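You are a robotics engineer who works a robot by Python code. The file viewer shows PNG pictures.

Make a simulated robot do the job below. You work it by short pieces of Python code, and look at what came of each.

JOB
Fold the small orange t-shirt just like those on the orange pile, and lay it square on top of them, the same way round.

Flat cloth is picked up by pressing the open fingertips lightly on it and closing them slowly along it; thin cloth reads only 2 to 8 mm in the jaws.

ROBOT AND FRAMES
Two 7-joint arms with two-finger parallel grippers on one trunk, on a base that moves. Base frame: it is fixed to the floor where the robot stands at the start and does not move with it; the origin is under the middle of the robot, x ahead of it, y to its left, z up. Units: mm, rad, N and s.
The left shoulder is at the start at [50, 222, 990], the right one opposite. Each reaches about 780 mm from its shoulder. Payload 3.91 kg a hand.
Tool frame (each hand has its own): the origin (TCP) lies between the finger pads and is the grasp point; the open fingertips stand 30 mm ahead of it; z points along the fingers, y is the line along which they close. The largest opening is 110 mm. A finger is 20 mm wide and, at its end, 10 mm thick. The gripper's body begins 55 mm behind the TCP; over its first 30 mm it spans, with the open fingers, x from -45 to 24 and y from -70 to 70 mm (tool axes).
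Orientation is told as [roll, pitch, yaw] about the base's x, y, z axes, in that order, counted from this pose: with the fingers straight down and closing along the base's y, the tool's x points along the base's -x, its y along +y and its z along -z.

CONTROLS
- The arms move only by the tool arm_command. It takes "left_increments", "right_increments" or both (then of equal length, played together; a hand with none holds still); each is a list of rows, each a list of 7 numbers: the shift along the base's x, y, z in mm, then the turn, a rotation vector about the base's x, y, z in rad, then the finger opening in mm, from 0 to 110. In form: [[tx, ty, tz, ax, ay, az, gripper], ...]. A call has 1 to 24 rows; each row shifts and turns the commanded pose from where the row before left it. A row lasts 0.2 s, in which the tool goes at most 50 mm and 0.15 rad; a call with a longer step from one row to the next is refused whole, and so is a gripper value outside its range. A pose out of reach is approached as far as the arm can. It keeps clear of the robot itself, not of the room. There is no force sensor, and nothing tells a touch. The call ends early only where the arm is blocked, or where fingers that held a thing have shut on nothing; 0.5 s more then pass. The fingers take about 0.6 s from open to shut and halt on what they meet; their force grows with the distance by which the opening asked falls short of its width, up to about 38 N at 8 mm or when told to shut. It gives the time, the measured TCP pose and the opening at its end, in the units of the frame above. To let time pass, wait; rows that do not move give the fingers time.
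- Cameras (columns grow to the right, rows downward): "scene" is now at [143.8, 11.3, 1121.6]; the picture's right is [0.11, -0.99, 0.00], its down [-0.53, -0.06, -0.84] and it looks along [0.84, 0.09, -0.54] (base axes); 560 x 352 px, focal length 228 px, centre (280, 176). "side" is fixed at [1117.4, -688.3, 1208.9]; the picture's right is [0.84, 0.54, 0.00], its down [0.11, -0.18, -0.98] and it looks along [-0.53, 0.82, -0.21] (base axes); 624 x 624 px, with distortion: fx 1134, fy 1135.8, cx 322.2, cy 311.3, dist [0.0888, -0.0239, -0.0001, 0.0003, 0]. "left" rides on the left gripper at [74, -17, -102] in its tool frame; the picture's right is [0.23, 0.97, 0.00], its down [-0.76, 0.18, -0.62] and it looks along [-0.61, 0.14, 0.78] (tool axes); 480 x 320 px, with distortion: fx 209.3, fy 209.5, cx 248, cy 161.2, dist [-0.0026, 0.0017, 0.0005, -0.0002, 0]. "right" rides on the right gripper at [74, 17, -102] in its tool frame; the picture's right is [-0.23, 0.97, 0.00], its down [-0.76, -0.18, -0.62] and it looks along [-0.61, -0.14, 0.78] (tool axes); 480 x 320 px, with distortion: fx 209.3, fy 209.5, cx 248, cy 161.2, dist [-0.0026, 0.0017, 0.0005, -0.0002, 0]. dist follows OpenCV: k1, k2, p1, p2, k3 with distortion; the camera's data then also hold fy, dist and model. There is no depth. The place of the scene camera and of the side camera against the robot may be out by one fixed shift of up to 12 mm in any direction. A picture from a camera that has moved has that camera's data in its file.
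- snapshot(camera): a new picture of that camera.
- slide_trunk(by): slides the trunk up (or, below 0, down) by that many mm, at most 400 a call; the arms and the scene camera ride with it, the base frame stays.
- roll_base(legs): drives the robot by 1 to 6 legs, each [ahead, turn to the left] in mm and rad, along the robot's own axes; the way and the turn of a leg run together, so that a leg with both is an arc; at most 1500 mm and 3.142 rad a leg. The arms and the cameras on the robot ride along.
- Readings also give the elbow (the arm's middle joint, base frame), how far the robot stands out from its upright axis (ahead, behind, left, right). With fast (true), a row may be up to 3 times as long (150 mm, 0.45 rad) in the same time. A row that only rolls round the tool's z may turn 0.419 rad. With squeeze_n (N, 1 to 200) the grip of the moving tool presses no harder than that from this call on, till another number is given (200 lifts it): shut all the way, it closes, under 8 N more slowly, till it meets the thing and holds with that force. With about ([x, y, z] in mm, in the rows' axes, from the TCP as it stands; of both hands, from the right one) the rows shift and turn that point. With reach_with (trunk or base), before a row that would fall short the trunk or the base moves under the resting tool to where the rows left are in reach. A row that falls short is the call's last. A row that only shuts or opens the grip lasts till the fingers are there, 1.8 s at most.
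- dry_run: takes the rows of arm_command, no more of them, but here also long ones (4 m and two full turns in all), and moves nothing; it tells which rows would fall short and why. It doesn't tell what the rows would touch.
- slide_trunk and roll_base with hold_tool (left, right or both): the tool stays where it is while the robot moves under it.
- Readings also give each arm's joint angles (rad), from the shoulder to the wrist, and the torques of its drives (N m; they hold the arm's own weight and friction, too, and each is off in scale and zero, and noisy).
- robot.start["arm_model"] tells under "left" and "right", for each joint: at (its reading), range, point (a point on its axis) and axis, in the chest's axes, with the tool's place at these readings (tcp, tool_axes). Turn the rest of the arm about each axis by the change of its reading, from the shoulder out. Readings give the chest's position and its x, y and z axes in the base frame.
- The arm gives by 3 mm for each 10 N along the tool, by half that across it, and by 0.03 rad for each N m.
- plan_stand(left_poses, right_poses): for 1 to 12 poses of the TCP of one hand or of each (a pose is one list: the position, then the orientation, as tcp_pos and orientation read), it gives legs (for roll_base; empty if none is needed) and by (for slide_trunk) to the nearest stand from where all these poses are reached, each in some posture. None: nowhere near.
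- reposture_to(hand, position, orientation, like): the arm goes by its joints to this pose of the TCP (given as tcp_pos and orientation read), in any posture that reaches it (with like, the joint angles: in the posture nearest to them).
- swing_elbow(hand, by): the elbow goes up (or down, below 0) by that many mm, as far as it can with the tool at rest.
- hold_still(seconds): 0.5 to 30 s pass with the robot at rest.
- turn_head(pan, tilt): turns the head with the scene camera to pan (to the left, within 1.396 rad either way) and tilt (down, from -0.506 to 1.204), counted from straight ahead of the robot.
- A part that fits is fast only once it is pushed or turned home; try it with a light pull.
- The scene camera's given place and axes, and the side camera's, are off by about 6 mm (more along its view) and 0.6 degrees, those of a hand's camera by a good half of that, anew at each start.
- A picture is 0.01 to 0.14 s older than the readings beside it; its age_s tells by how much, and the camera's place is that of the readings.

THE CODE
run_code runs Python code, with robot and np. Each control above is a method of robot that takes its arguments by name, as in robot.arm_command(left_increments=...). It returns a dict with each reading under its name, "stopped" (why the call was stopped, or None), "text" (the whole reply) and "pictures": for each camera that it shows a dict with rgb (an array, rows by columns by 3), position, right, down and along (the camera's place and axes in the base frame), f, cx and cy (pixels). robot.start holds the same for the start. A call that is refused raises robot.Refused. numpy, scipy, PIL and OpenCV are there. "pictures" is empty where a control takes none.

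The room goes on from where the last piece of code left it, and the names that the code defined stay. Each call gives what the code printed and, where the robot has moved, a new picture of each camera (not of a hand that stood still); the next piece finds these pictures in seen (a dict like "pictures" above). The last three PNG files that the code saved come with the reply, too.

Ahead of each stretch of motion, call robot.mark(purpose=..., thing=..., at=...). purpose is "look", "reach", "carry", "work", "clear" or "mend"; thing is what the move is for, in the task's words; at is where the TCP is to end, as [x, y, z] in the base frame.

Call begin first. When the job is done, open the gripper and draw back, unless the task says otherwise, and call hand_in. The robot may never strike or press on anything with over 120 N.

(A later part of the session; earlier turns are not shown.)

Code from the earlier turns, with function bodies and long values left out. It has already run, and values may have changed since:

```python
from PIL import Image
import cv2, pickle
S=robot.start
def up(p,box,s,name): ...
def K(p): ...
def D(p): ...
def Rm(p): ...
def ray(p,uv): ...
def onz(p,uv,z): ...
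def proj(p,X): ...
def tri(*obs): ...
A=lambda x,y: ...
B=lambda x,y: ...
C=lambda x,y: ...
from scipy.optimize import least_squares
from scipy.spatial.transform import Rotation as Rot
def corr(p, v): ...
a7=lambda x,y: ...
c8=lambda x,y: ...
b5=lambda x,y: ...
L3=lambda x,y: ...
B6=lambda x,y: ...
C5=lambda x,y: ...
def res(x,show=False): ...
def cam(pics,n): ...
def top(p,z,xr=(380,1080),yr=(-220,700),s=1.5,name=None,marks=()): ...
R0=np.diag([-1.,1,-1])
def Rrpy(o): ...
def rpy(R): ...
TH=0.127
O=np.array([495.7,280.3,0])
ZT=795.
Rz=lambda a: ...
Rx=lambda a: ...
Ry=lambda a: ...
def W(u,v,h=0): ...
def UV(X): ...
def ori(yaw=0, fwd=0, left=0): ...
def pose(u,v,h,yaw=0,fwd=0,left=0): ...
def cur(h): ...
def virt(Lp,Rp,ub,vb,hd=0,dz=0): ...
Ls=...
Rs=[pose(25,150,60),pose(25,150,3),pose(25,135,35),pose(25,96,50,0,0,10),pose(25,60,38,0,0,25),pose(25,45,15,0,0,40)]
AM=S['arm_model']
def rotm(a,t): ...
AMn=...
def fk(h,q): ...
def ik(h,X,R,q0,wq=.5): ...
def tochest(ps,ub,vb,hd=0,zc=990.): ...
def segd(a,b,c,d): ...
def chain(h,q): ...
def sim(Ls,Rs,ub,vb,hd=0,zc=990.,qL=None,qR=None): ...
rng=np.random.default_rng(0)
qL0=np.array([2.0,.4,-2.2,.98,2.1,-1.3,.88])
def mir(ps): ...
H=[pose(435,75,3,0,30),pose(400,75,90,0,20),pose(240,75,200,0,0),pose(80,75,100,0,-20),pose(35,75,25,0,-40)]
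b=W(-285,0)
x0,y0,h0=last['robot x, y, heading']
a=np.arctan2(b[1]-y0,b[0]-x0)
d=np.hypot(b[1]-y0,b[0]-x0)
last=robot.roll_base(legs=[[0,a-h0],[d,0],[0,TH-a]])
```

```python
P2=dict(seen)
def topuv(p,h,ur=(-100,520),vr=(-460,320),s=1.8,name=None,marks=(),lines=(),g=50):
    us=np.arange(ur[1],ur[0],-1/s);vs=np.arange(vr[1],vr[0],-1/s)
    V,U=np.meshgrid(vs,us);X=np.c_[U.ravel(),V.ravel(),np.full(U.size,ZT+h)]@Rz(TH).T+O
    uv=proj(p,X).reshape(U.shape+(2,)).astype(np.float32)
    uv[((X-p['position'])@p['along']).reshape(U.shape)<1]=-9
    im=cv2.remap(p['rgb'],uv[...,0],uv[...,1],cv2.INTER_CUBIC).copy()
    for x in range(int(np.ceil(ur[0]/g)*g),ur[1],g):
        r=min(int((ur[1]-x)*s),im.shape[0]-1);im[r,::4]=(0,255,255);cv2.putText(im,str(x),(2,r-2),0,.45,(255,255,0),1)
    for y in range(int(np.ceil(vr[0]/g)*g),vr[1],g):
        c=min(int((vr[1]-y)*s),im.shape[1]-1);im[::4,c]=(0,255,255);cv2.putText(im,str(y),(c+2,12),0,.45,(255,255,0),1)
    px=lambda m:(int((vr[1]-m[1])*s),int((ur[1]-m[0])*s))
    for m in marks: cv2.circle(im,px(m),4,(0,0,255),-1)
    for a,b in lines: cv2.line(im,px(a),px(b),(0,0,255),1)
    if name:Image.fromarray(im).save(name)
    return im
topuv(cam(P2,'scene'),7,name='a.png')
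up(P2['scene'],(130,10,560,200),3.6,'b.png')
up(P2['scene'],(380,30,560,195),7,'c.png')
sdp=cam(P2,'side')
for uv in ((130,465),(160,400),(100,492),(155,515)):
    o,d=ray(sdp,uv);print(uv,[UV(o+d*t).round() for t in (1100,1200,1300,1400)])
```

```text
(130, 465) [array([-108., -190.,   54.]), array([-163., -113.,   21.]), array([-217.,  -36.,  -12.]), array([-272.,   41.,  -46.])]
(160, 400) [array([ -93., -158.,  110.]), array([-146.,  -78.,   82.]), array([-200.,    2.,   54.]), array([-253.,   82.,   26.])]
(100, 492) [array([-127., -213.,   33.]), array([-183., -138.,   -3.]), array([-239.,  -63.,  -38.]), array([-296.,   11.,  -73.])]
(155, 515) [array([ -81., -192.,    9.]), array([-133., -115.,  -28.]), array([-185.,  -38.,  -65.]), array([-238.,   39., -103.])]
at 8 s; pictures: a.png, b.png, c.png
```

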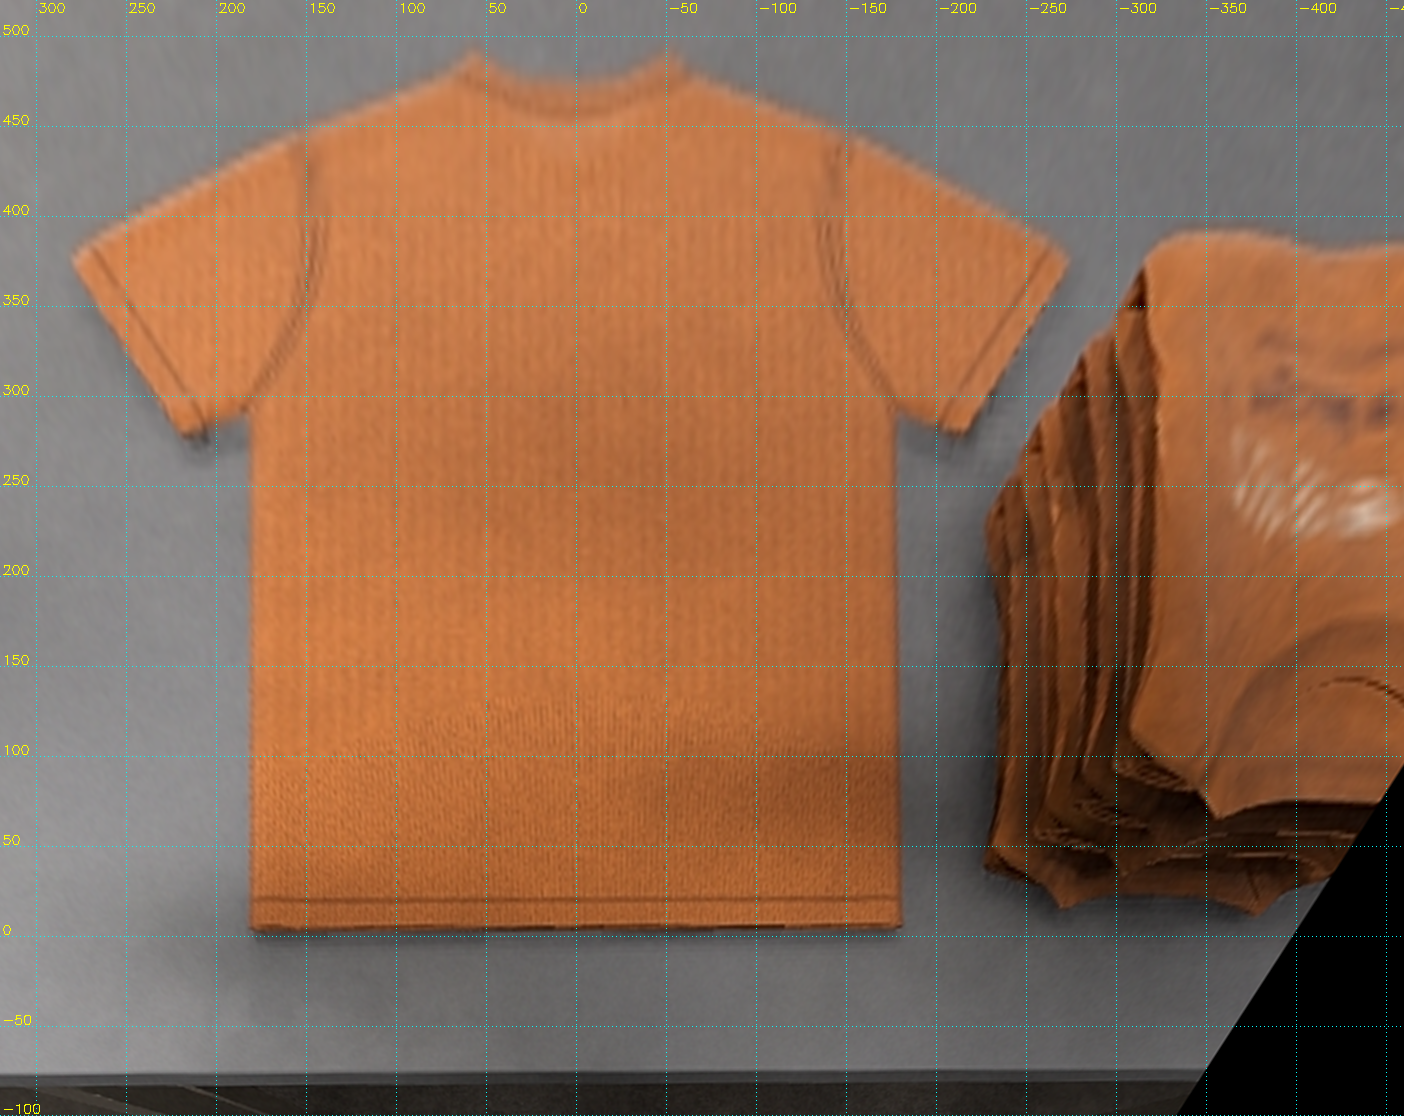

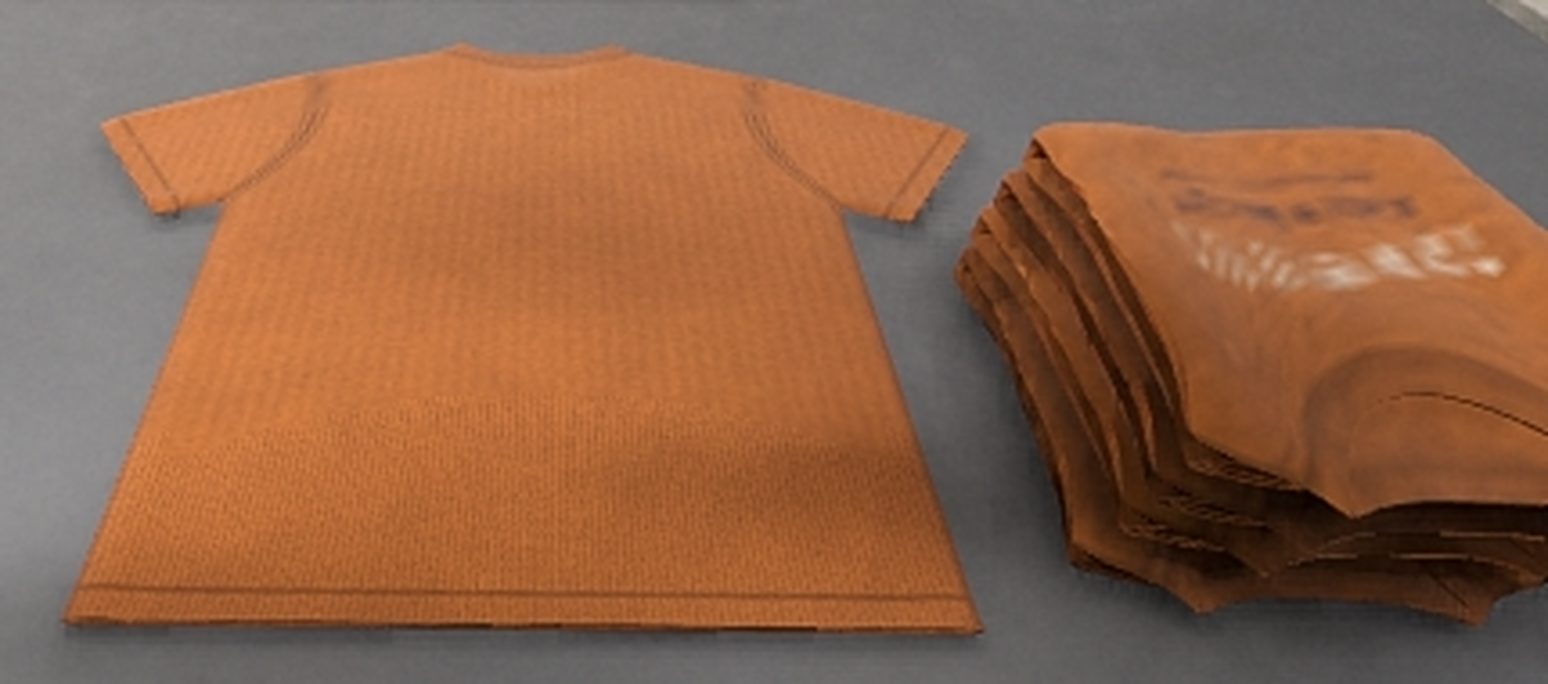

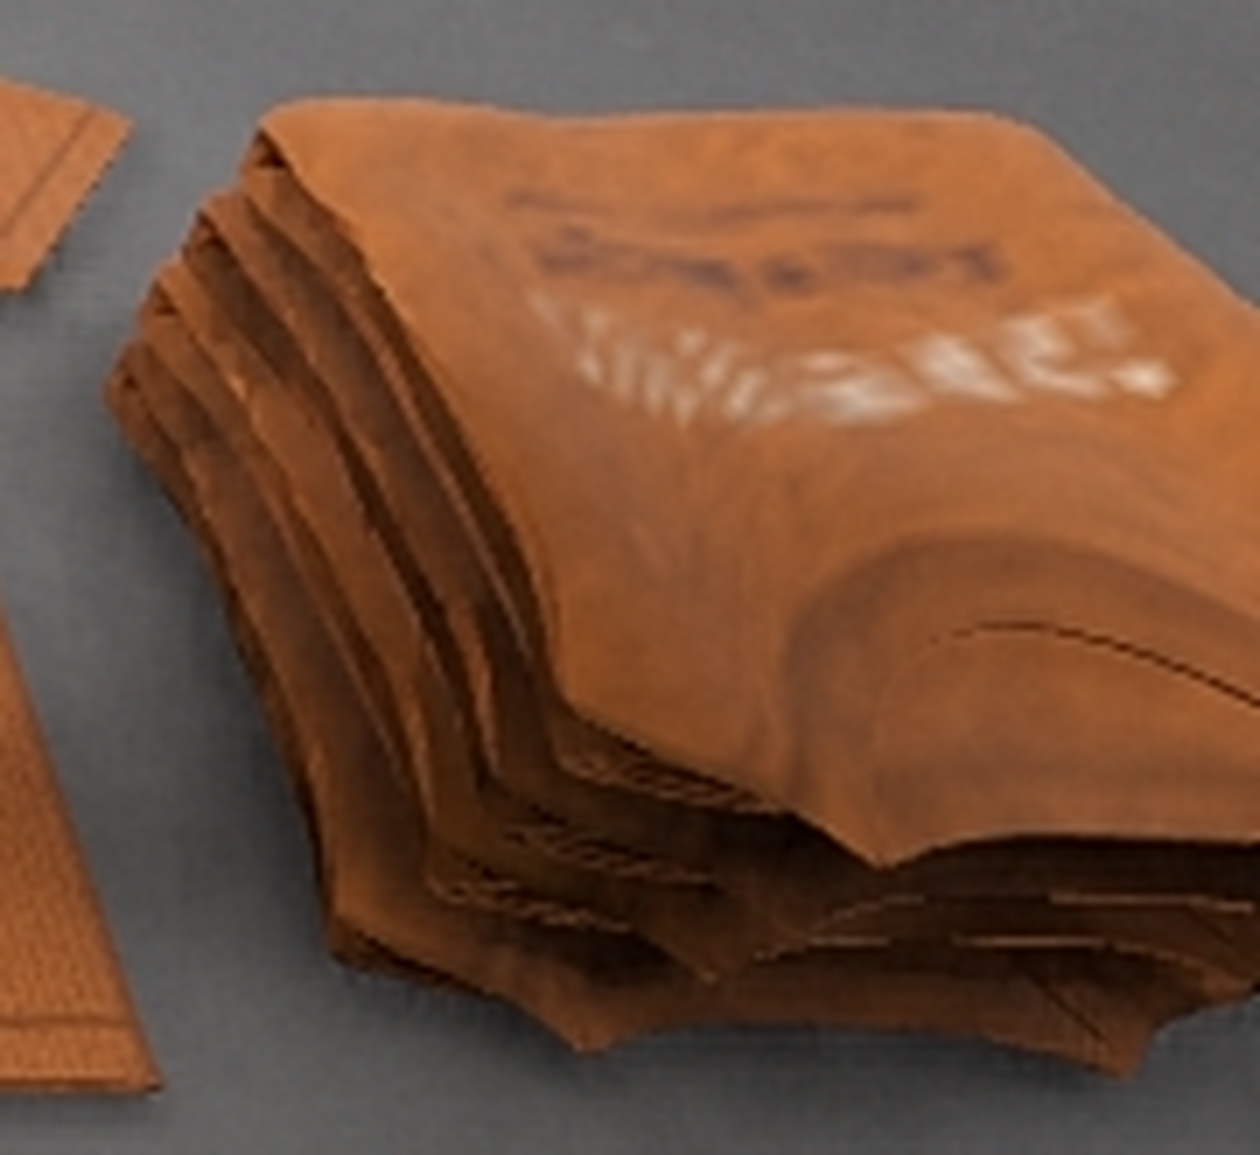

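```python
from scipy.interpolate import PchipInterpolator
# key = [u,v,h (fingertip centre),yaw,fwd,left,opening]
def path(keys,n,ease=True,t=None):
    k=np.array(keys,float)
    if t is None:
        d=np.maximum(np.linalg.norm(np.diff(k[:,:3],axis=0),axis=1),3*np.linalg.norm(np.diff(k[:,3:6],axis=0),axis=1));d=np.maximum(d,1)
        t=np.r_[0,np.cumsum(d)]
    t=np.array(t,float)/t[-1];s=np.arange(1,n+1)/n
    if ease: s=s-0.5*np.sin(2*np.pi*s)/(2*np.pi)
    return list(PchipInterpolator(t,k)(s))
def key_of(X,R):
    Q=Rz(-TH)@R@R0.T;y,l,f=Rot.from_matrix(Q).as_euler('ZXY',degrees=True)
    return np.r_[UV(X+30*R[:,2]),y,-f,l]
CMD={}
def sync():
    for h in('left','right'):CMD[h]=cur(h)
def rows_of(h,ks):
    x,R=CMD[h];rows=[]
    for k in ks:
        X,Rr=pose(*k[:6]);rows.append([float(a) for a in list(X-x)+list(Rot.from_matrix(Rr@R.T).as_rotvec())+[np.clip(k[6],0,110)]]);x,R=X,Rr
    return rows,(x,R)
def state():
    for h in('left','right'):
        print(h,'key',key_of(*cur(h)).round(1),'w',last[h+'_width'],'err',(cur(h)[0]-CMD[h][0]).round(1),'q',last[h+'_joint angles'],'tq',last[h+'_joint torques'],'elb',UV(last[h+'_elbow']).round())
KEY={}
def go(L=None,R=None,dry=False,**kw):
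    global last
    a={};end={}
    for h,ks in(('left',L),('right',R)):
        if ks is not None:a[h+'_increments'],end[h]=rows_of(h,ks)
    if dry:
        print('max step',[(np.linalg.norm(np.array(v)[:,:3],axis=1).max().round(1),np.linalg.norm(np.array(v)[:,3:6],axis=1).max().round(3)) for v in a.values()],robot.dry_run(**a)['text']);return
    last=robot.arm_command(**a,**kw);CMD.update(end)
    for h,ks in(('left',L),('right',R)):
        if ks is not None:KEY[h]=np.array(ks[-1])
    print('t',last['time_s'],'stopped',last['stopped'])
    if last['stopped']:print(last['text'])
    state();return last
def arc(u,v0,f,hend,yaw0,yaw1,tilt,n,sg=1,k=.85,h0=4,fwd=0):
    out=[];r=abs(v0)-f
    for i in range(1,n+1):
        s=i/n;s=s-0.5*np.sin(2*np.pi*s)/(2*np.pi);ph=np.pi*s
        out.append(np.array([u,sg*(f+r*np.cos(ph)),h0+(hend-h0)*s+k*r*np.sin(ph),sg*(yaw0+(yaw1-yaw0)*s),fwd*np.sin(ph),sg*tilt*s,0]))
    return out
PS=lambda ks:[pose(*k[:6]) for k in ks]
Lk=[[366,240,50,0,10,0,44],[366,240,3,0,10,0,44]]+arc(366,220,96,22,0,0,42,5,fwd=15)
for k in Lk[2:]:k[4]+=10
Rk=[[22,159,50,45,0,0,44],[22,159,3,45,0,0,44]]+arc(36,145,96,20,45,-45,42,5,fwd=20)
for ub in(-286,-246):print(ub);sim(PS(Lk),PS(Rk),ub,0,.014,qL=qL0)
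```

```text
-286
 L [ 1.85  0.26 -2.14  0.59  2.09 -1.37  0.23] 0 [333. 284.  71.] R [ 2.15 -0.27 -1.83  1.45 -0.94  1.27 -2.36] 0 [ 289. -124.  149.] d 121
 L [ 1.79  0.29 -2.16  0.65  2.07 -1.27  0.26] 0 [336. 290.  52.] R [ 2.08 -0.3  -1.91  1.48 -1.    1.17 -2.33] 0 [ 297. -115.  129.] d 127
 L [ 1.93  0.27 -2.21  0.85  1.99 -1.22  0.45] 0 [327. 286.  91.] R [ 2.16 -0.14 -1.93  1.68 -1.05  0.98 -2.09] 0 [ 296. -161.  157.] d 176
 L [ 2.06  0.11 -2.25  0.92  1.88 -1.24  0.62] 0 [319. 239. 129.] R [ 2.41 -0.04 -2.02  2.   -1.24  0.65 -1.45] 0 [ 254. -193.  215.] d 193
 L [ 1.76 -0.37 -1.6   0.25  1.09 -1.59  0.46] 5 [316.  95.  49.] R [ 2.43  0.1  -2.03  2.26 -1.72  0.7  -0.54] 0 [ 250. -234.  221.] d 112
 L [ 1.64 -0.37 -1.57  0.45  0.95 -1.64  0.6 ] 58 [319.  95.  19.] R [ 2.25  0.24 -2.02  2.4  -2.08  0.84 -0.04] 0 [ 284. -275.  177.] d 137
 L [ 1.56 -0.37 -1.57  0.47  0.89 -1.66  0.63] 83 [320.  95.  -2.] R [ 2.1   0.29 -2.02  2.46 -2.32  0.96  0.19] 0 [ 305. -290.  139.] d 143
-246
 L [ 1.98  0.44 -2.17  1.01  2.03 -1.28  0.42] 0 [308. 334.  99.] R [ 2.19 -0.28 -1.79  1.57 -0.93  1.23 -2.25] 0 [ 280. -121.  160.] d 149
 L [ 1.91  0.45 -2.19  1.04  2.   -1.19  0.45] 0 [314. 336.  80.] R [ 2.13 -0.32 -1.88  1.59 -0.99  1.13 -2.21] 0 [ 287. -110.  141.] d 150
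 L [ 2.03  0.39 -2.22  1.17  1.92 -1.17  0.61] 0 [307. 322. 114.] R [ 2.22 -0.17 -1.9   1.79 -1.06  0.94 -1.97] 0 [ 285. -154.  171.] d 190
 L [ 2.16  0.21 -2.24  1.21  1.83 -1.23  0.79] 0 [302. 268. 152.] R [ 2.5  -0.08 -1.98  2.09 -1.26  0.62 -1.3 ] 0 [ 234. -181.  231.] d 205
 L [ 2.04 -0.25 -2.25  0.76  1.84 -1.47  0.74] 0 [310. 134. 116.] R [ 2.5   0.05 -1.96  2.35 -1.73  0.71 -0.38] 0 [ 233. -218.  235.] d 171
 L [ 1.65 -0.37 -1.57  0.53  0.98 -1.76  0.67] 37 [319.  95.  21.] R [ 2.32  0.15 -1.97  2.48 -2.08  0.87  0.13] 3 [ 272. -248.  198.] d 150
 L [ 1.56 -0.37 -1.57  0.55  0.92 -1.78  0.7 ] 63 [320.  95.  -2.] R [ 2.25  0.12 -2.02  2.48 -2.24  0.92  0.37] 17 [ 287. -241.  180.] d 147
at 8 s; pictures: none, as the robot has not moved
```

```python
im=Image.fromarray(P2['side']['rgb']).crop((0,330,240,624)).resize((960,1176),Image.LANCZOS)
im=np.array(im).astype(float);im=(255*(im/255)**.65).astype(np.uint8).copy()
Q=Rz(.141);b=np.array([211.5,244.8,0])
for z,c in((795,(255,0,0)),(700,(0,255,0))):
    for x in(50,100,150):
        uv=(proj(sdp,[b+Q@[x,y,z] for y in(-150,-100,-50,0,50,100,150)])+.5-[0,330])*4
        for i,w in enumerate(uv):cv2.circle(im,tuple(int(a) for a in w),6 if i==3 else 3,c,-1)
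        cv2.putText(im,str(x),tuple(int(a) for a in uv[-1]),0,.6,c,2)
Image.fromarray(im).save('a.png')
up(P2['scene'],(170,260,390,352),6,'b.png')
print(P2['scene']['position'],Q.T@(P2['scene']['position']-b))
```

```text
[ 329.8  261.5 1081.3] [ 119.47289129   -0.09081624 1081.3       ]
at 8 s; pictures: a.png, b.png
```

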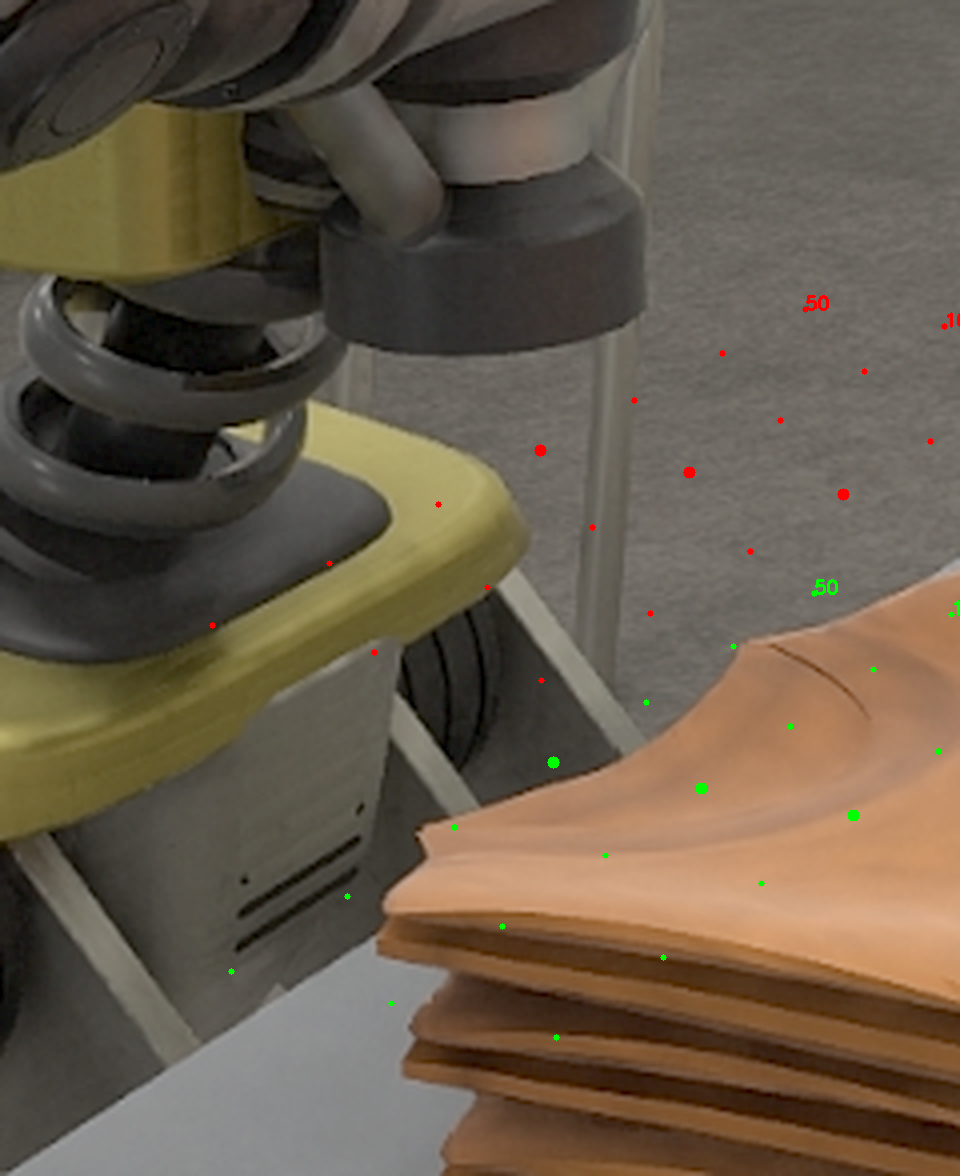

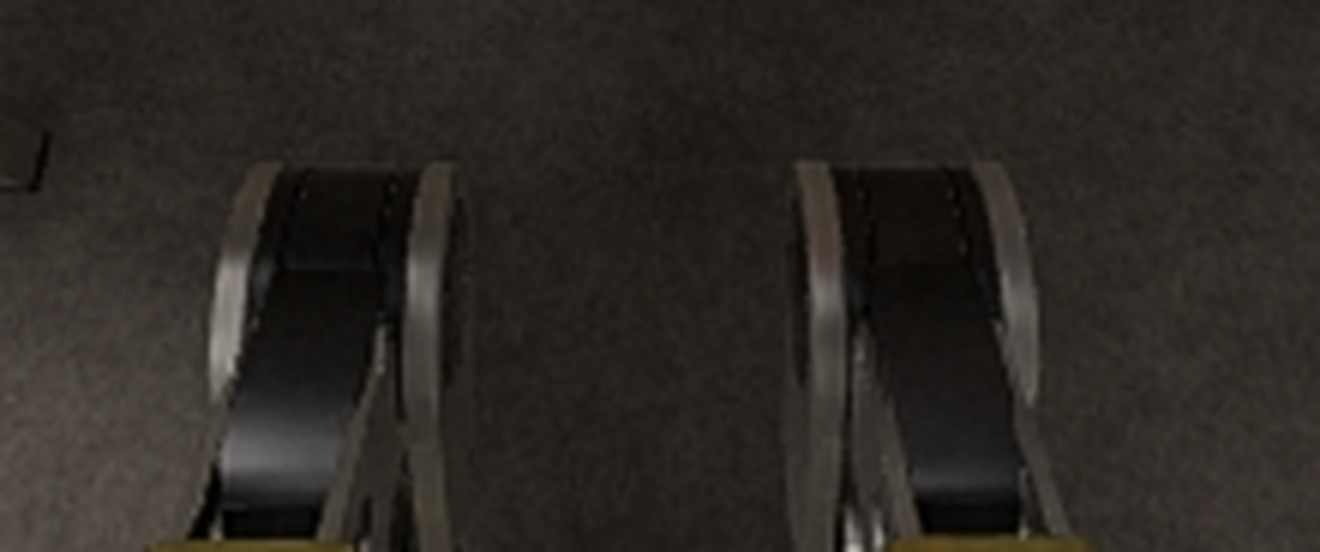

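```python
def sim2(Lk,Rk,ub,vb,hd=0,zc=990.,qL=None,qR=None,show=True):
    qL=qL0 if qL is None else qL;qR=np.array(S['right_joint angles']) if qR is None else qR
    for a,b in zip(tochest(PS(Lk),ub,vb,hd,zc),tochest(PS(Rk),ub,vb,hd,zc)):
        qL,eL=ik('left',*a,qL);qR,eR=ik('right',*b,qR);cl,cr=chain('left',qL),chain('right',qR)
        d=min(segd(cl[i],cl[i+1],cr[j],cr[j+1]) for i in range(3) for j in range(3))
        if show:print(' L',qL.round(2),round(eL),'wr',cl[2].round(),'R',qR.round(2),round(eR),'wr',cr[2].round(),'d',round(d))
    return qL,qR
Lk=[[366,240,3,0,10,0,44]]+arc(366,220,96,22,0,0,38,5,fwd=15)
for k in Lk[1:]:k[4]+=15
Rk=[[22,153,3,0,0,0,44]]+arc(22,135,96,20,0,0,42,5)
for ub,hd in((-225,0),(-225,-.2),(-225,-.35),(-225,-.5),(-245,-.35)):print(ub,hd);sim2(Lk,Rk,ub,0,hd)
```

```text
-225 0
 L [ 1.97  0.53 -2.22  1.21  1.97 -1.15  0.53] 0 wr [553. 240.  25.] R [ 2.29 -0.37 -1.93  1.66 -0.83  1.   -1.46] 0 wr [247. 153.  28.] d 157
 L [ 2.12  0.51 -2.26  1.44  1.79 -1.07  0.79] 0 wr [513. 194.  56.] R [ 2.33 -0.23 -1.92  1.82 -0.87  0.9  -1.44] 0 wr [247. 112.  43.] d 193
 L [ 2.23  0.32 -2.25  1.47  1.7  -1.15  0.96] 0 wr [486. 106.  98.] R [ 2.36 -0.05 -1.93  2.02 -0.94  0.73 -1.41] 0 wr [247.  57.  57.] d 214
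 L [ 2.15 -0.1  -2.21  1.12  1.76 -1.36  0.96] 0 wr [486. -40.  91.] R [ 2.41  0.17 -2.04  2.27 -1.1   0.44 -1.37] 0 wr [247. -22.  45.] d 189
 L [ 1.65 -0.37 -1.57  0.56  0.98 -1.79  0.73] 8 wr [ 506. -124.   37.] R [ 2.31  0.33 -2.14  2.41 -1.62  0.29 -1.05] 0 wr [247. -72.  12.] d 153
 L [ 1.57 -0.37 -1.57  0.58  0.93 -1.8   0.75] 32 wr [ 504. -127.   -1.] R [ 2.11  0.45 -2.1   2.45 -1.94  0.36 -0.91] 0 wr [247. -90. -12.] d 157
-225 -0.2
 L [ 2.12  0.87 -2.34  1.47  1.85 -1.16  0.65] 0 wr [494. 345.  25.] R [ 1.74 -0.37 -1.57  1.61 -1.42  1.44 -1.36] 18 wr [220. 176.  28.] d 160
 L [ 2.25  0.84 -2.36  1.66  1.65 -1.13  0.9 ] 0 wr [465. 292.  56.] R [ 1.75 -0.32 -1.54  1.69 -1.42  1.44 -1.34] 0 wr [220. 159.  43.] d 170
 L [ 2.33  0.62 -2.32  1.69  1.59 -1.24  1.08] 0 wr [455. 201.  98.] R [ 1.72 -0.13 -1.47  1.88 -1.47  1.35 -1.31] 0 wr [231. 105.  57.] d 196
 L [ 2.21  0.18 -2.25  1.4   1.68 -1.41  1.12] 0 wr [484.  58.  91.] R [ 1.61  0.13 -1.44  2.12 -1.57  1.2  -1.33] 0 wr [246.  28.  45.] d 211
 L [ 1.97 -0.14 -2.26  0.93  1.75 -1.59  0.98] 0 wr [529. -27.  37.] R [ 1.49  0.32 -1.46  2.25 -1.69  1.06 -1.39] 0 wr [256. -21.  12.] d 196
 L [ 1.77 -0.29 -2.3   0.57  1.74 -1.7   0.83] 0 wr [555. -50.  -6.] R [ 1.41  0.39 -1.48  2.29 -1.76  0.96 -1.43] 0 wr [260. -39. -12.] d 168
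-225 -0.35
 L [ 2.24  1.16 -2.38  1.62  1.7  -1.26  0.71] 0 wr [437. 415.  25.] R [ 1.75 -0.37 -1.57  1.67 -1.42  1.33 -1.45] 46 wr [204. 170.  28.] d 159
 L [ 2.35  1.13 -2.36  1.81  1.51 -1.28  0.93] 0 wr [416. 358.  56.] R [ 1.85 -0.37 -1.57  1.67 -1.34  1.3  -1.46] 15 wr [202. 170.  43.] d 156
 L [ 2.39  0.89 -2.31  1.84  1.47 -1.39  1.12] 0 wr [420. 267.  98.] R [ 1.83 -0.26 -1.53  1.78 -1.36  1.24 -1.45] 0 wr [212. 138.  57.] d 169
 L [ 2.23  0.43 -2.22  1.58  1.58 -1.51  1.21] 0 wr [470. 129.  91.] R [ 1.72  0.01 -1.52  2.02 -1.46  1.08 -1.47] 0 wr [239.  64.  45.] d 203
 L [ 2.01  0.12 -2.22  1.19  1.66 -1.64  1.12] 0 wr [527.  52.  37.] R [ 1.6   0.18 -1.55  2.14 -1.56  0.94 -1.53] 0 wr [257.  17.  12.] d 208
 L [ 1.86  0.   -2.24  0.94  1.69 -1.71  1.04] 0 wr [556.  34.  -6.] R [ 1.52  0.25 -1.57  2.17 -1.62  0.85 -1.57] 0 wr [263.  -0. -12.] d 199
-225 -0.5
 L [ 2.17  1.51 -2.12  1.74  1.5  -1.48  0.72] 0 wr [370. 476.  25.] R [ 1.76 -0.37 -1.57  1.73 -1.42  1.23 -1.54] 73 wr [188. 162.  27.] d 143
 L [ 2.23  1.49 -2.08  1.92  1.34 -1.54  0.9 ] 0 wr [358. 416.  56.] R [ 1.87 -0.37 -1.57  1.72 -1.32  1.19 -1.57] 43 wr [187. 164.  42.] d 140
 L [ 2.27  1.23 -2.05  1.98  1.3  -1.66  1.09] 0 wr [376. 326.  98.] R [ 1.96 -0.37 -1.57  1.69 -1.22  1.13 -1.61] 1 wr [190. 167.  57.] d 136
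 L [ 2.13  0.74 -2.01  1.75  1.38 -1.76  1.26] 0 wr [446. 198.  91.] R [ 1.85 -0.12 -1.59  1.91 -1.3   0.96 -1.64] 0 wr [227.  99.  45.] d 177
 L [ 1.94  0.43 -2.03  1.4   1.46 -1.82  1.23] 0 wr [513. 131.  37.] R [ 1.72  0.05 -1.64  2.03 -1.38  0.81 -1.7 ] 0 wr [251.  55.  12.] d 197
 L [ 1.82  0.32 -2.05  1.2   1.5  -1.85  1.18] 0 wr [545. 117.  -6.] R [ 1.65  0.11 -1.67  2.06 -1.43  0.73 -1.75] 0 wr [260.  39. -12.] d 199
-245 -0.35
 L [ 2.21  1.09 -2.39  1.52  1.76 -1.23  0.65] 0 wr [456. 422.  25.] R [ 1.73 -0.37 -1.57  1.62 -1.43  1.35 -1.51] 46 wr [220. 176.  28.] d 170
 L [ 2.33  1.07 -2.39  1.71  1.55 -1.24  0.89] 0 wr [434. 365.  56.] R [ 1.82 -0.37 -1.57  1.61 -1.35  1.33 -1.52] 15 wr [219. 177.  42.] d 168
 L [ 2.38  0.85 -2.34  1.76  1.5  -1.34  1.07] 0 wr [439. 273.  98.] R [ 1.8  -0.26 -1.52  1.71 -1.37  1.27 -1.52] 0 wr [231. 145.  57.] d 181
 L [ 2.22  0.4  -2.26  1.5   1.59 -1.47  1.15] 0 wr [489. 136.  91.] R [ 1.69  0.01 -1.5   1.95 -1.45  1.12 -1.54] 0 wr [258.  71.  45.] d 207
 L [ 1.99  0.09 -2.25  1.08  1.68 -1.62  1.05] 0 wr [546.  59.  37.] R [ 1.57  0.18 -1.52  2.07 -1.53  0.97 -1.61] 0 wr [275.  24.  12.] d 203
 L [ 1.82 -0.04 -2.28  0.8   1.7  -1.7   0.94] 0 wr [575.  41.  -6.] R [ 1.49  0.25 -1.54  2.1  -1.58  0.89 -1.66] 0 wr [282.   7. -12.] d 186
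at 8 s; pictures: none, as the robot has not moved
```

```python
Lk=[[355,238,3,15,12,0,44]]+arc(357,217,96,22,15,-15,32,5,fwd=10)
for i,k in enumerate(Lk[1:]):k[4]+=15+2*i
Rk=[[26,155,3,25,10,0,44]]+arc(33,137,96,20,25,-25,40,5)
for ub,hd in((-238,0),(-238,-.08),(-225,-.08)):print(ub,hd);sim2(Lk,Rk,ub,0,hd)
a=tochest([pose(355,238,130,15,12,0)],-238,0,-.05)[0]
q1,e=ik('left',*a,np.array([2.1,.45,-2.25,1.05,2.0,-1.3,.6]));print(q1,e,a[0])
q0=np.array(last['left_joint angles'])
for s in np.linspace(0,1,9):
    x,R,ps,_=fk('left',q0+(q1-q0)*s);print(x.round(),R[:,2].round(2),ps[3].round())
```

```text
-238 0
 L [ 2.    0.5  -2.28  1.24  1.94 -1.12  0.85] 0 wr [549. 226.  23.] R [ 2.28 -0.34 -1.89  1.76 -1.11  0.96 -1.69] 0 wr [229. 139.  25.] d 157
 L [ 2.11  0.43 -2.29  1.34  1.85 -1.13  0.94] 0 wr [528. 180.  58.] R [ 2.17 -0.19 -1.88  1.73 -0.97  1.04 -1.79] 0 wr [277. 116.  43.] d 193
 L [ 2.21  0.28 -2.26  1.37  1.79 -1.18  0.97] 0 wr [502. 104. 101.] R [ 2.23 -0.   -1.89  1.92 -0.98  0.86 -1.6 ] 0 wr [278.  61.  59.] d 194
 L [ 2.17 -0.04 -2.21  1.19  1.78 -1.26  0.92] 0 wr [487. -18.  95.] R [ 2.4   0.17 -2.05  2.22 -1.15  0.49 -1.24] 0 wr [259. -17.  49.] d 188
 L [ 2.02 -0.27 -2.25  0.96  1.75 -1.31  0.82] 0 wr [486. -90.  40.] R [ 2.16  0.36 -1.97  2.43 -1.91  0.65 -0.51] 0 wr [230. -61.  16.] d 191
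 L [ 1.93 -0.34 -2.3   0.9   1.71 -1.3   0.79] 0 wr [ 484. -106.   -1.] R [ 2.08  0.35 -1.98  2.48 -2.21  0.74 -0.21] 6 wr [217. -68.  -5.] d 188
-238 -0.08
 L [ 2.06  0.63 -2.32  1.35  1.9  -1.12  0.9 ] 0 wr [529. 269.  23.] R [ 2.19 -0.37 -1.82  1.71 -1.19  1.04 -1.71] 0 wr [218. 157.  25.] d 151
 L [ 2.16  0.56 -2.33  1.44  1.81 -1.13  0.99] 0 wr [512. 221.  58.] R [ 2.09 -0.24 -1.8   1.67 -1.05  1.12 -1.8 ] 0 wr [267. 138.  43.] d 190
 L [ 2.26  0.39 -2.29  1.48  1.75 -1.19  1.02] 0 wr [492. 144. 101.] R [ 2.13 -0.05 -1.8   1.86 -1.07  0.96 -1.6 ] 0 wr [272.  83.  59.] d 200
 L [ 2.2   0.07 -2.24  1.3   1.75 -1.27  0.98] 0 wr [487.  21.  95.] R [ 2.21  0.18 -1.89  2.16 -1.27  0.66 -1.22] 0 wr [259.   3.  49.] d 196
 L [ 2.05 -0.16 -2.26  1.1   1.73 -1.31  0.9 ] 0 wr [492. -51.  40.] R [ 2.06  0.32 -1.88  2.37 -1.86  0.7  -0.64] 0 wr [234. -43.  16.] d 204
 L [ 1.97 -0.22 -2.31  1.04  1.69 -1.3   0.88] 0 wr [491. -67.  -1.] R [ 1.91  0.35 -1.86  2.45 -2.18  0.83 -0.37] 0 wr [216. -56.  -6.] d 209
-225 -0.08
 L [ 2.08  0.66 -2.33  1.43  1.88 -1.11  0.94] 0 wr [516. 268.  23.] R [ 2.16 -0.37 -1.78  1.74 -1.24  1.08 -1.65] 0 wr [205. 156.  25.] d 147
 L [ 2.19  0.58 -2.33  1.52  1.79 -1.13  1.03] 0 wr [499. 220.  58.] R [ 2.06 -0.23 -1.76  1.71 -1.1   1.15 -1.74] 0 wr [254. 137.  43.] d 187
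 L [ 2.28  0.42 -2.29  1.54  1.74 -1.2   1.06] 0 wr [479. 143. 101.] R [ 2.09 -0.04 -1.75  1.9  -1.13  0.99 -1.53] 0 wr [259.  82.  59.] d 204
 L [ 2.22  0.09 -2.23  1.37  1.74 -1.28  1.03] 0 wr [474.  20.  95.] R [ 2.14  0.19 -1.82  2.2  -1.36  0.74 -1.12] 0 wr [246.   2.  49.] d 202
 L [ 2.08 -0.14 -2.25  1.17  1.72 -1.31  0.95] 0 wr [479. -52.  40.] R [ 1.99  0.33 -1.82  2.41 -1.89  0.78 -0.6 ] 0 wr [222. -44.  16.] d 211
 L [ 2.   -0.21 -2.29  1.12  1.68 -1.3   0.93] 0 wr [478. -68.  -1.] R [ 1.88  0.34 -1.82  2.48 -2.19  0.89 -0.35] 1 wr [205. -56.  -6.] d 216
[ 2.22076919  0.53017586 -2.25403213  1.16945257  2.05127578 -1.37732194  0.76059882] 0.0005729647554275952 [574.42725706 265.4267663  -35.65557198]
[341. 315.  93.] [-0.  0. -1.] [ 91. 435. 204.]
[333. 406.  75.] [ 0.13 -0.22 -0.97] [ 43. 479. 151.]
[338. 458.  20.] [ 0.21 -0.42 -0.88] [ 30. 508.  83.]
[369. 458. -46.] [ 0.22 -0.58 -0.78] [ 55. 520.  21.]
[419. 412. -96.] [ 0.15 -0.68 -0.72] [109. 514. -18.]
[ 469.  342. -120.] [ 0.05 -0.67 -0.74] [175. 492. -21.]
[ 509.  280. -121.] [-0.01 -0.54 -0.84] [233. 457.  13.]
[543. 251. -98.] [ 0.03 -0.29 -0.96] [268. 412.  75.]
[574. 265. -36.] [ 0.2   0.06 -0.98] [268. 359. 150.]
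at 8 s; pictures: none, as the robot has not moved
```

```python
robot.mark(purpose="reach",thing="the left sleeve of the small orange t-shirt",at=list(pose(355,238,3,15,12,0)[0]))
last=robot.roll_base(legs=[[46,-0.05]])
print(last['stopped'],last['robot x, y, heading'],UV(last['chest position']))
X,R=pose(345,245,150,15,12,0)
last=robot.reposture_to(hand='left',position=[float(a) for a in X],orientation=[float(a) for a in rpy(R)],like=[2.2,.55,-2.25,1.17,2.05,-1.38,.76])
print(last['text']);sync();state()
```

```text
None [258.8, 252.5, 0.088] [-240.15737832   -0.18341306  195.1       ]
time_s: 14.2
left_tcp_pos: [801.6, 564.8, 974.2]
left_orientation: [-0.004, -0.211, 0.386]
left_width: 109.9
left_joint angles: [2.241, 0.536, -2.217, 1.157, 2.046, -1.428, 0.74]
left_joint torques: [14.83, -2.49, 4.36, -2.88, -0.21, 0.2, -0.02]
left_elbow: [488.0, 633.0, 1144.0]
right_tcp_pos: [658.1, 302.6, 1078.4]
right_orientation: [0.002, -0.002, 0.089]
right_width: 109.9
right_joint angles: [2.421, 0.065, -1.868, 1.178, -0.712, 1.719, -2.091]
right_joint torques: [8.97, 4.93, 4.78, -2.71, -0.18, -0.19, -0.14]
right_elbow: [528.0, 51.0, 1210.0]
trunk travel left (down, up): [-232.0, 250.0]
robot x, y, heading: [259.1, 252.5, 0.088]
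stands out: [600.0, 290.0, 430.0, 290.0]
chest position: [257.4, 249.7, 989.7]
chest axes: [[0.9959, 0.0902, 0.0001], [-0.0902, 0.9959, 0.0], [-0.0001, 0.0, 1.0]]
head pan, tilt: [0.0, 0.998]
left key [345.6 245.  149.9  14.8  12.1  -0.2] w 109.9 err [0. 0. 0.] q [2.241, 0.536, -2.217, 1.157, 2.046, -1.428, 0.74] tq [14.83, -2.49, 4.36, -2.88, -0.21, 0.2, -0.02] elb [ 37. 351. 349.]
right key [164.    1.6 253.4  -2.2   0.1   0.1] w 109.9 err [0. 0. 0.] q [2.421, 0.065, -1.868, 1.178, -0.712, 1.719, -2.091] tq [8.97, 4.93, 4.78, -2.71, -0.18, -0.19, -0.14] elb [   3. -232.  415.]
at 14 s; pictures: scene, right, left, side
```

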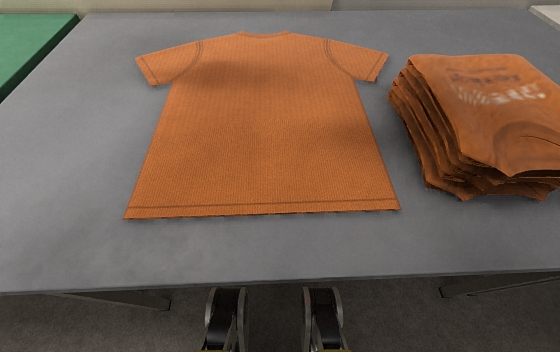

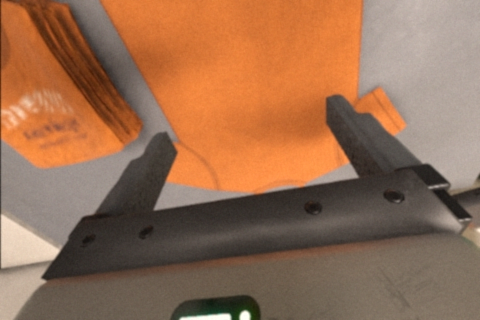

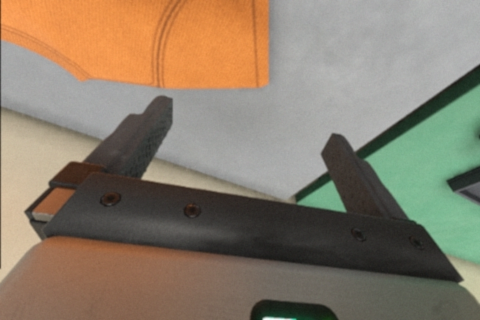

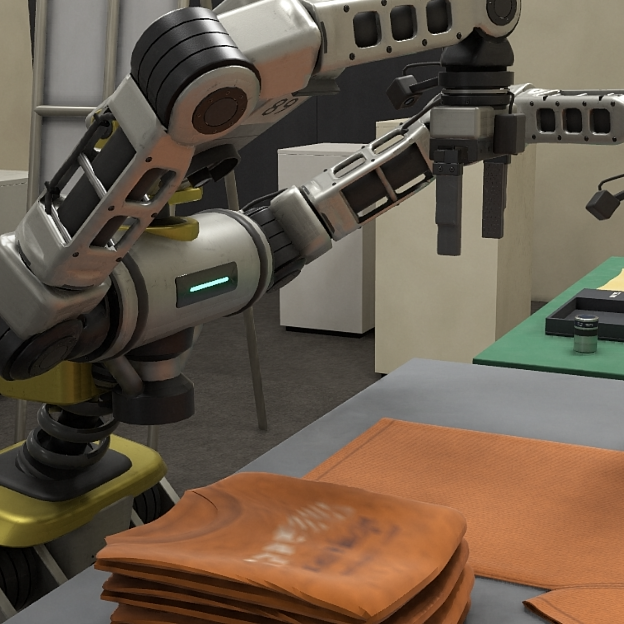

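```python
P3=dict(seen)
topuv(cam(P3,'scene'),7,name='a.png')
topuv(cam(P3,'left'),7,ur=(230,520),vr=(0,330),s=3,name='b.png')
up(P3['left'],(40,0,320,110),5,'c.png')
```

```text
at 14 s; pictures: a.png, b.png, c.png
```

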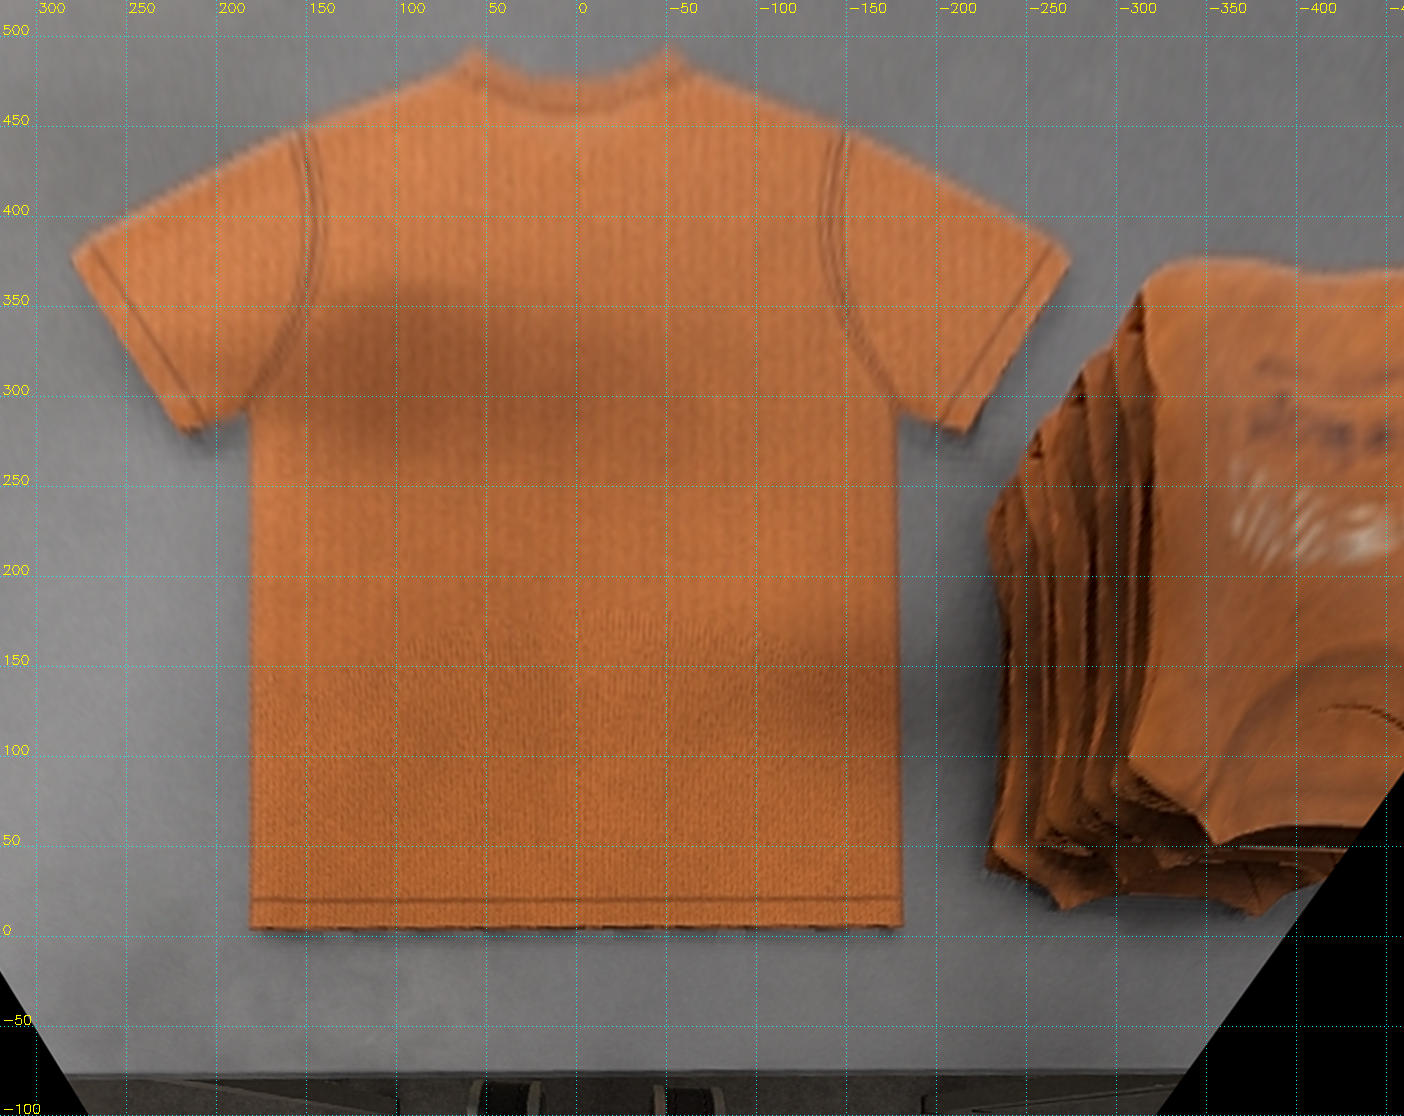

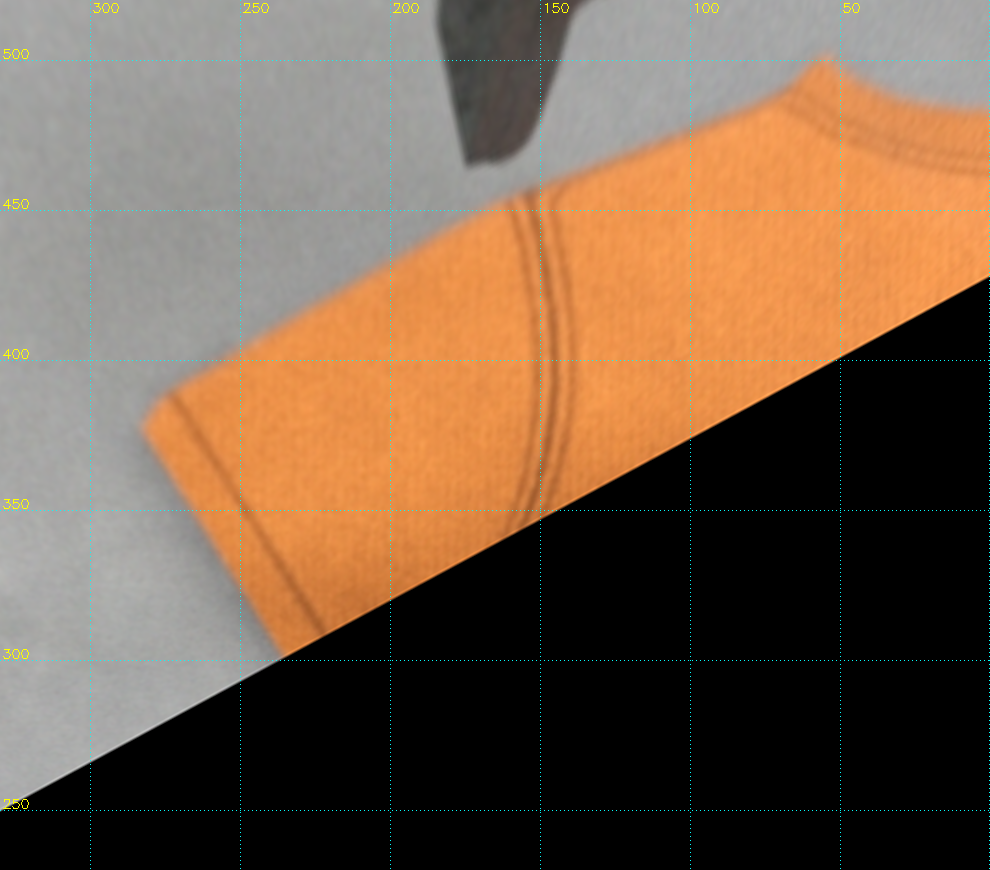

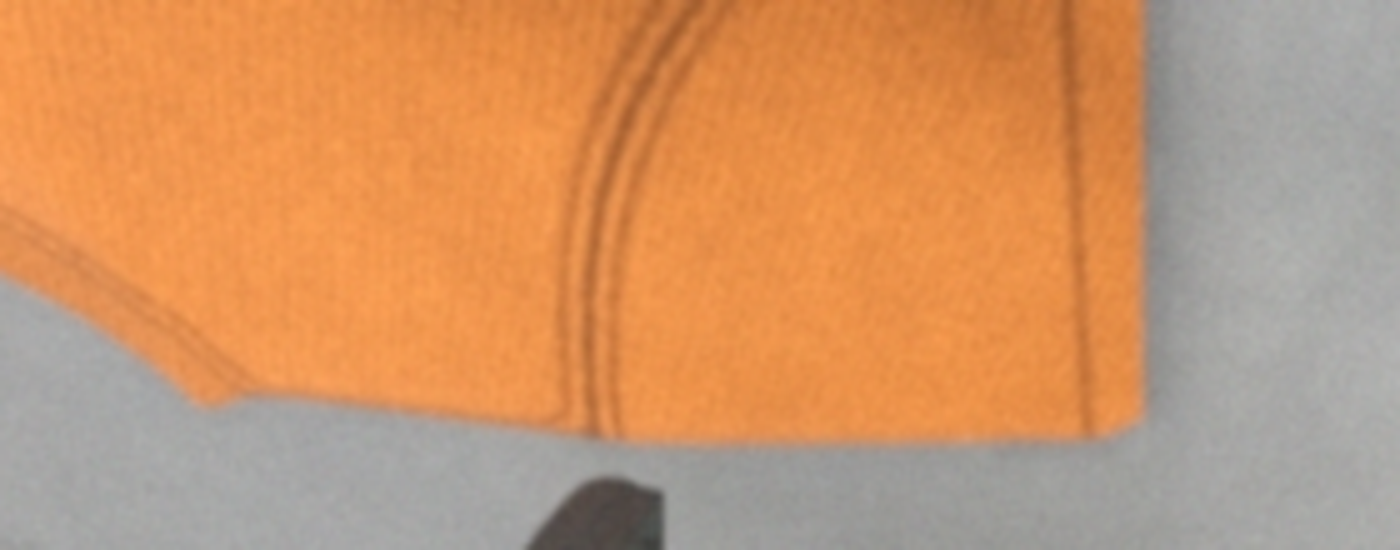

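```python
up(P3['scene'],(110,20,410,230),5,'a.png')
up(P3['right'],(100,70,420,210),4.8,'b.png')
up(P3['left'],(110,80,380,200),5.5,'c.png')
for h in('left','right'):
    p=cam(P3,h);X,R=cur(h)
    for s in(1,-1):
        print(h,s,[(((proj(p,X+R@[dx,s*dy,30])[0]+.5-([110,80] if h=='left' else [100,70]))*(5.5 if h=='left' else 4.8)).round()) for dx,dy in((10,55),(-10,55),(10,65))])
```

```text
left 1 [array([1185.,  289.]), array([1122.,  408.]), array([1254.,  304.])]
left -1 [array([334., 106.]), array([334., 252.]), array([247.,  87.])]
right 1 [array([1073.,  144.]), array([1074.,  271.]), array([1150.,  128.])]
right -1 [array([326., 302.]), array([383., 406.]), array([266., 315.])]
at 14 s; pictures: a.png, b.png, c.png
```

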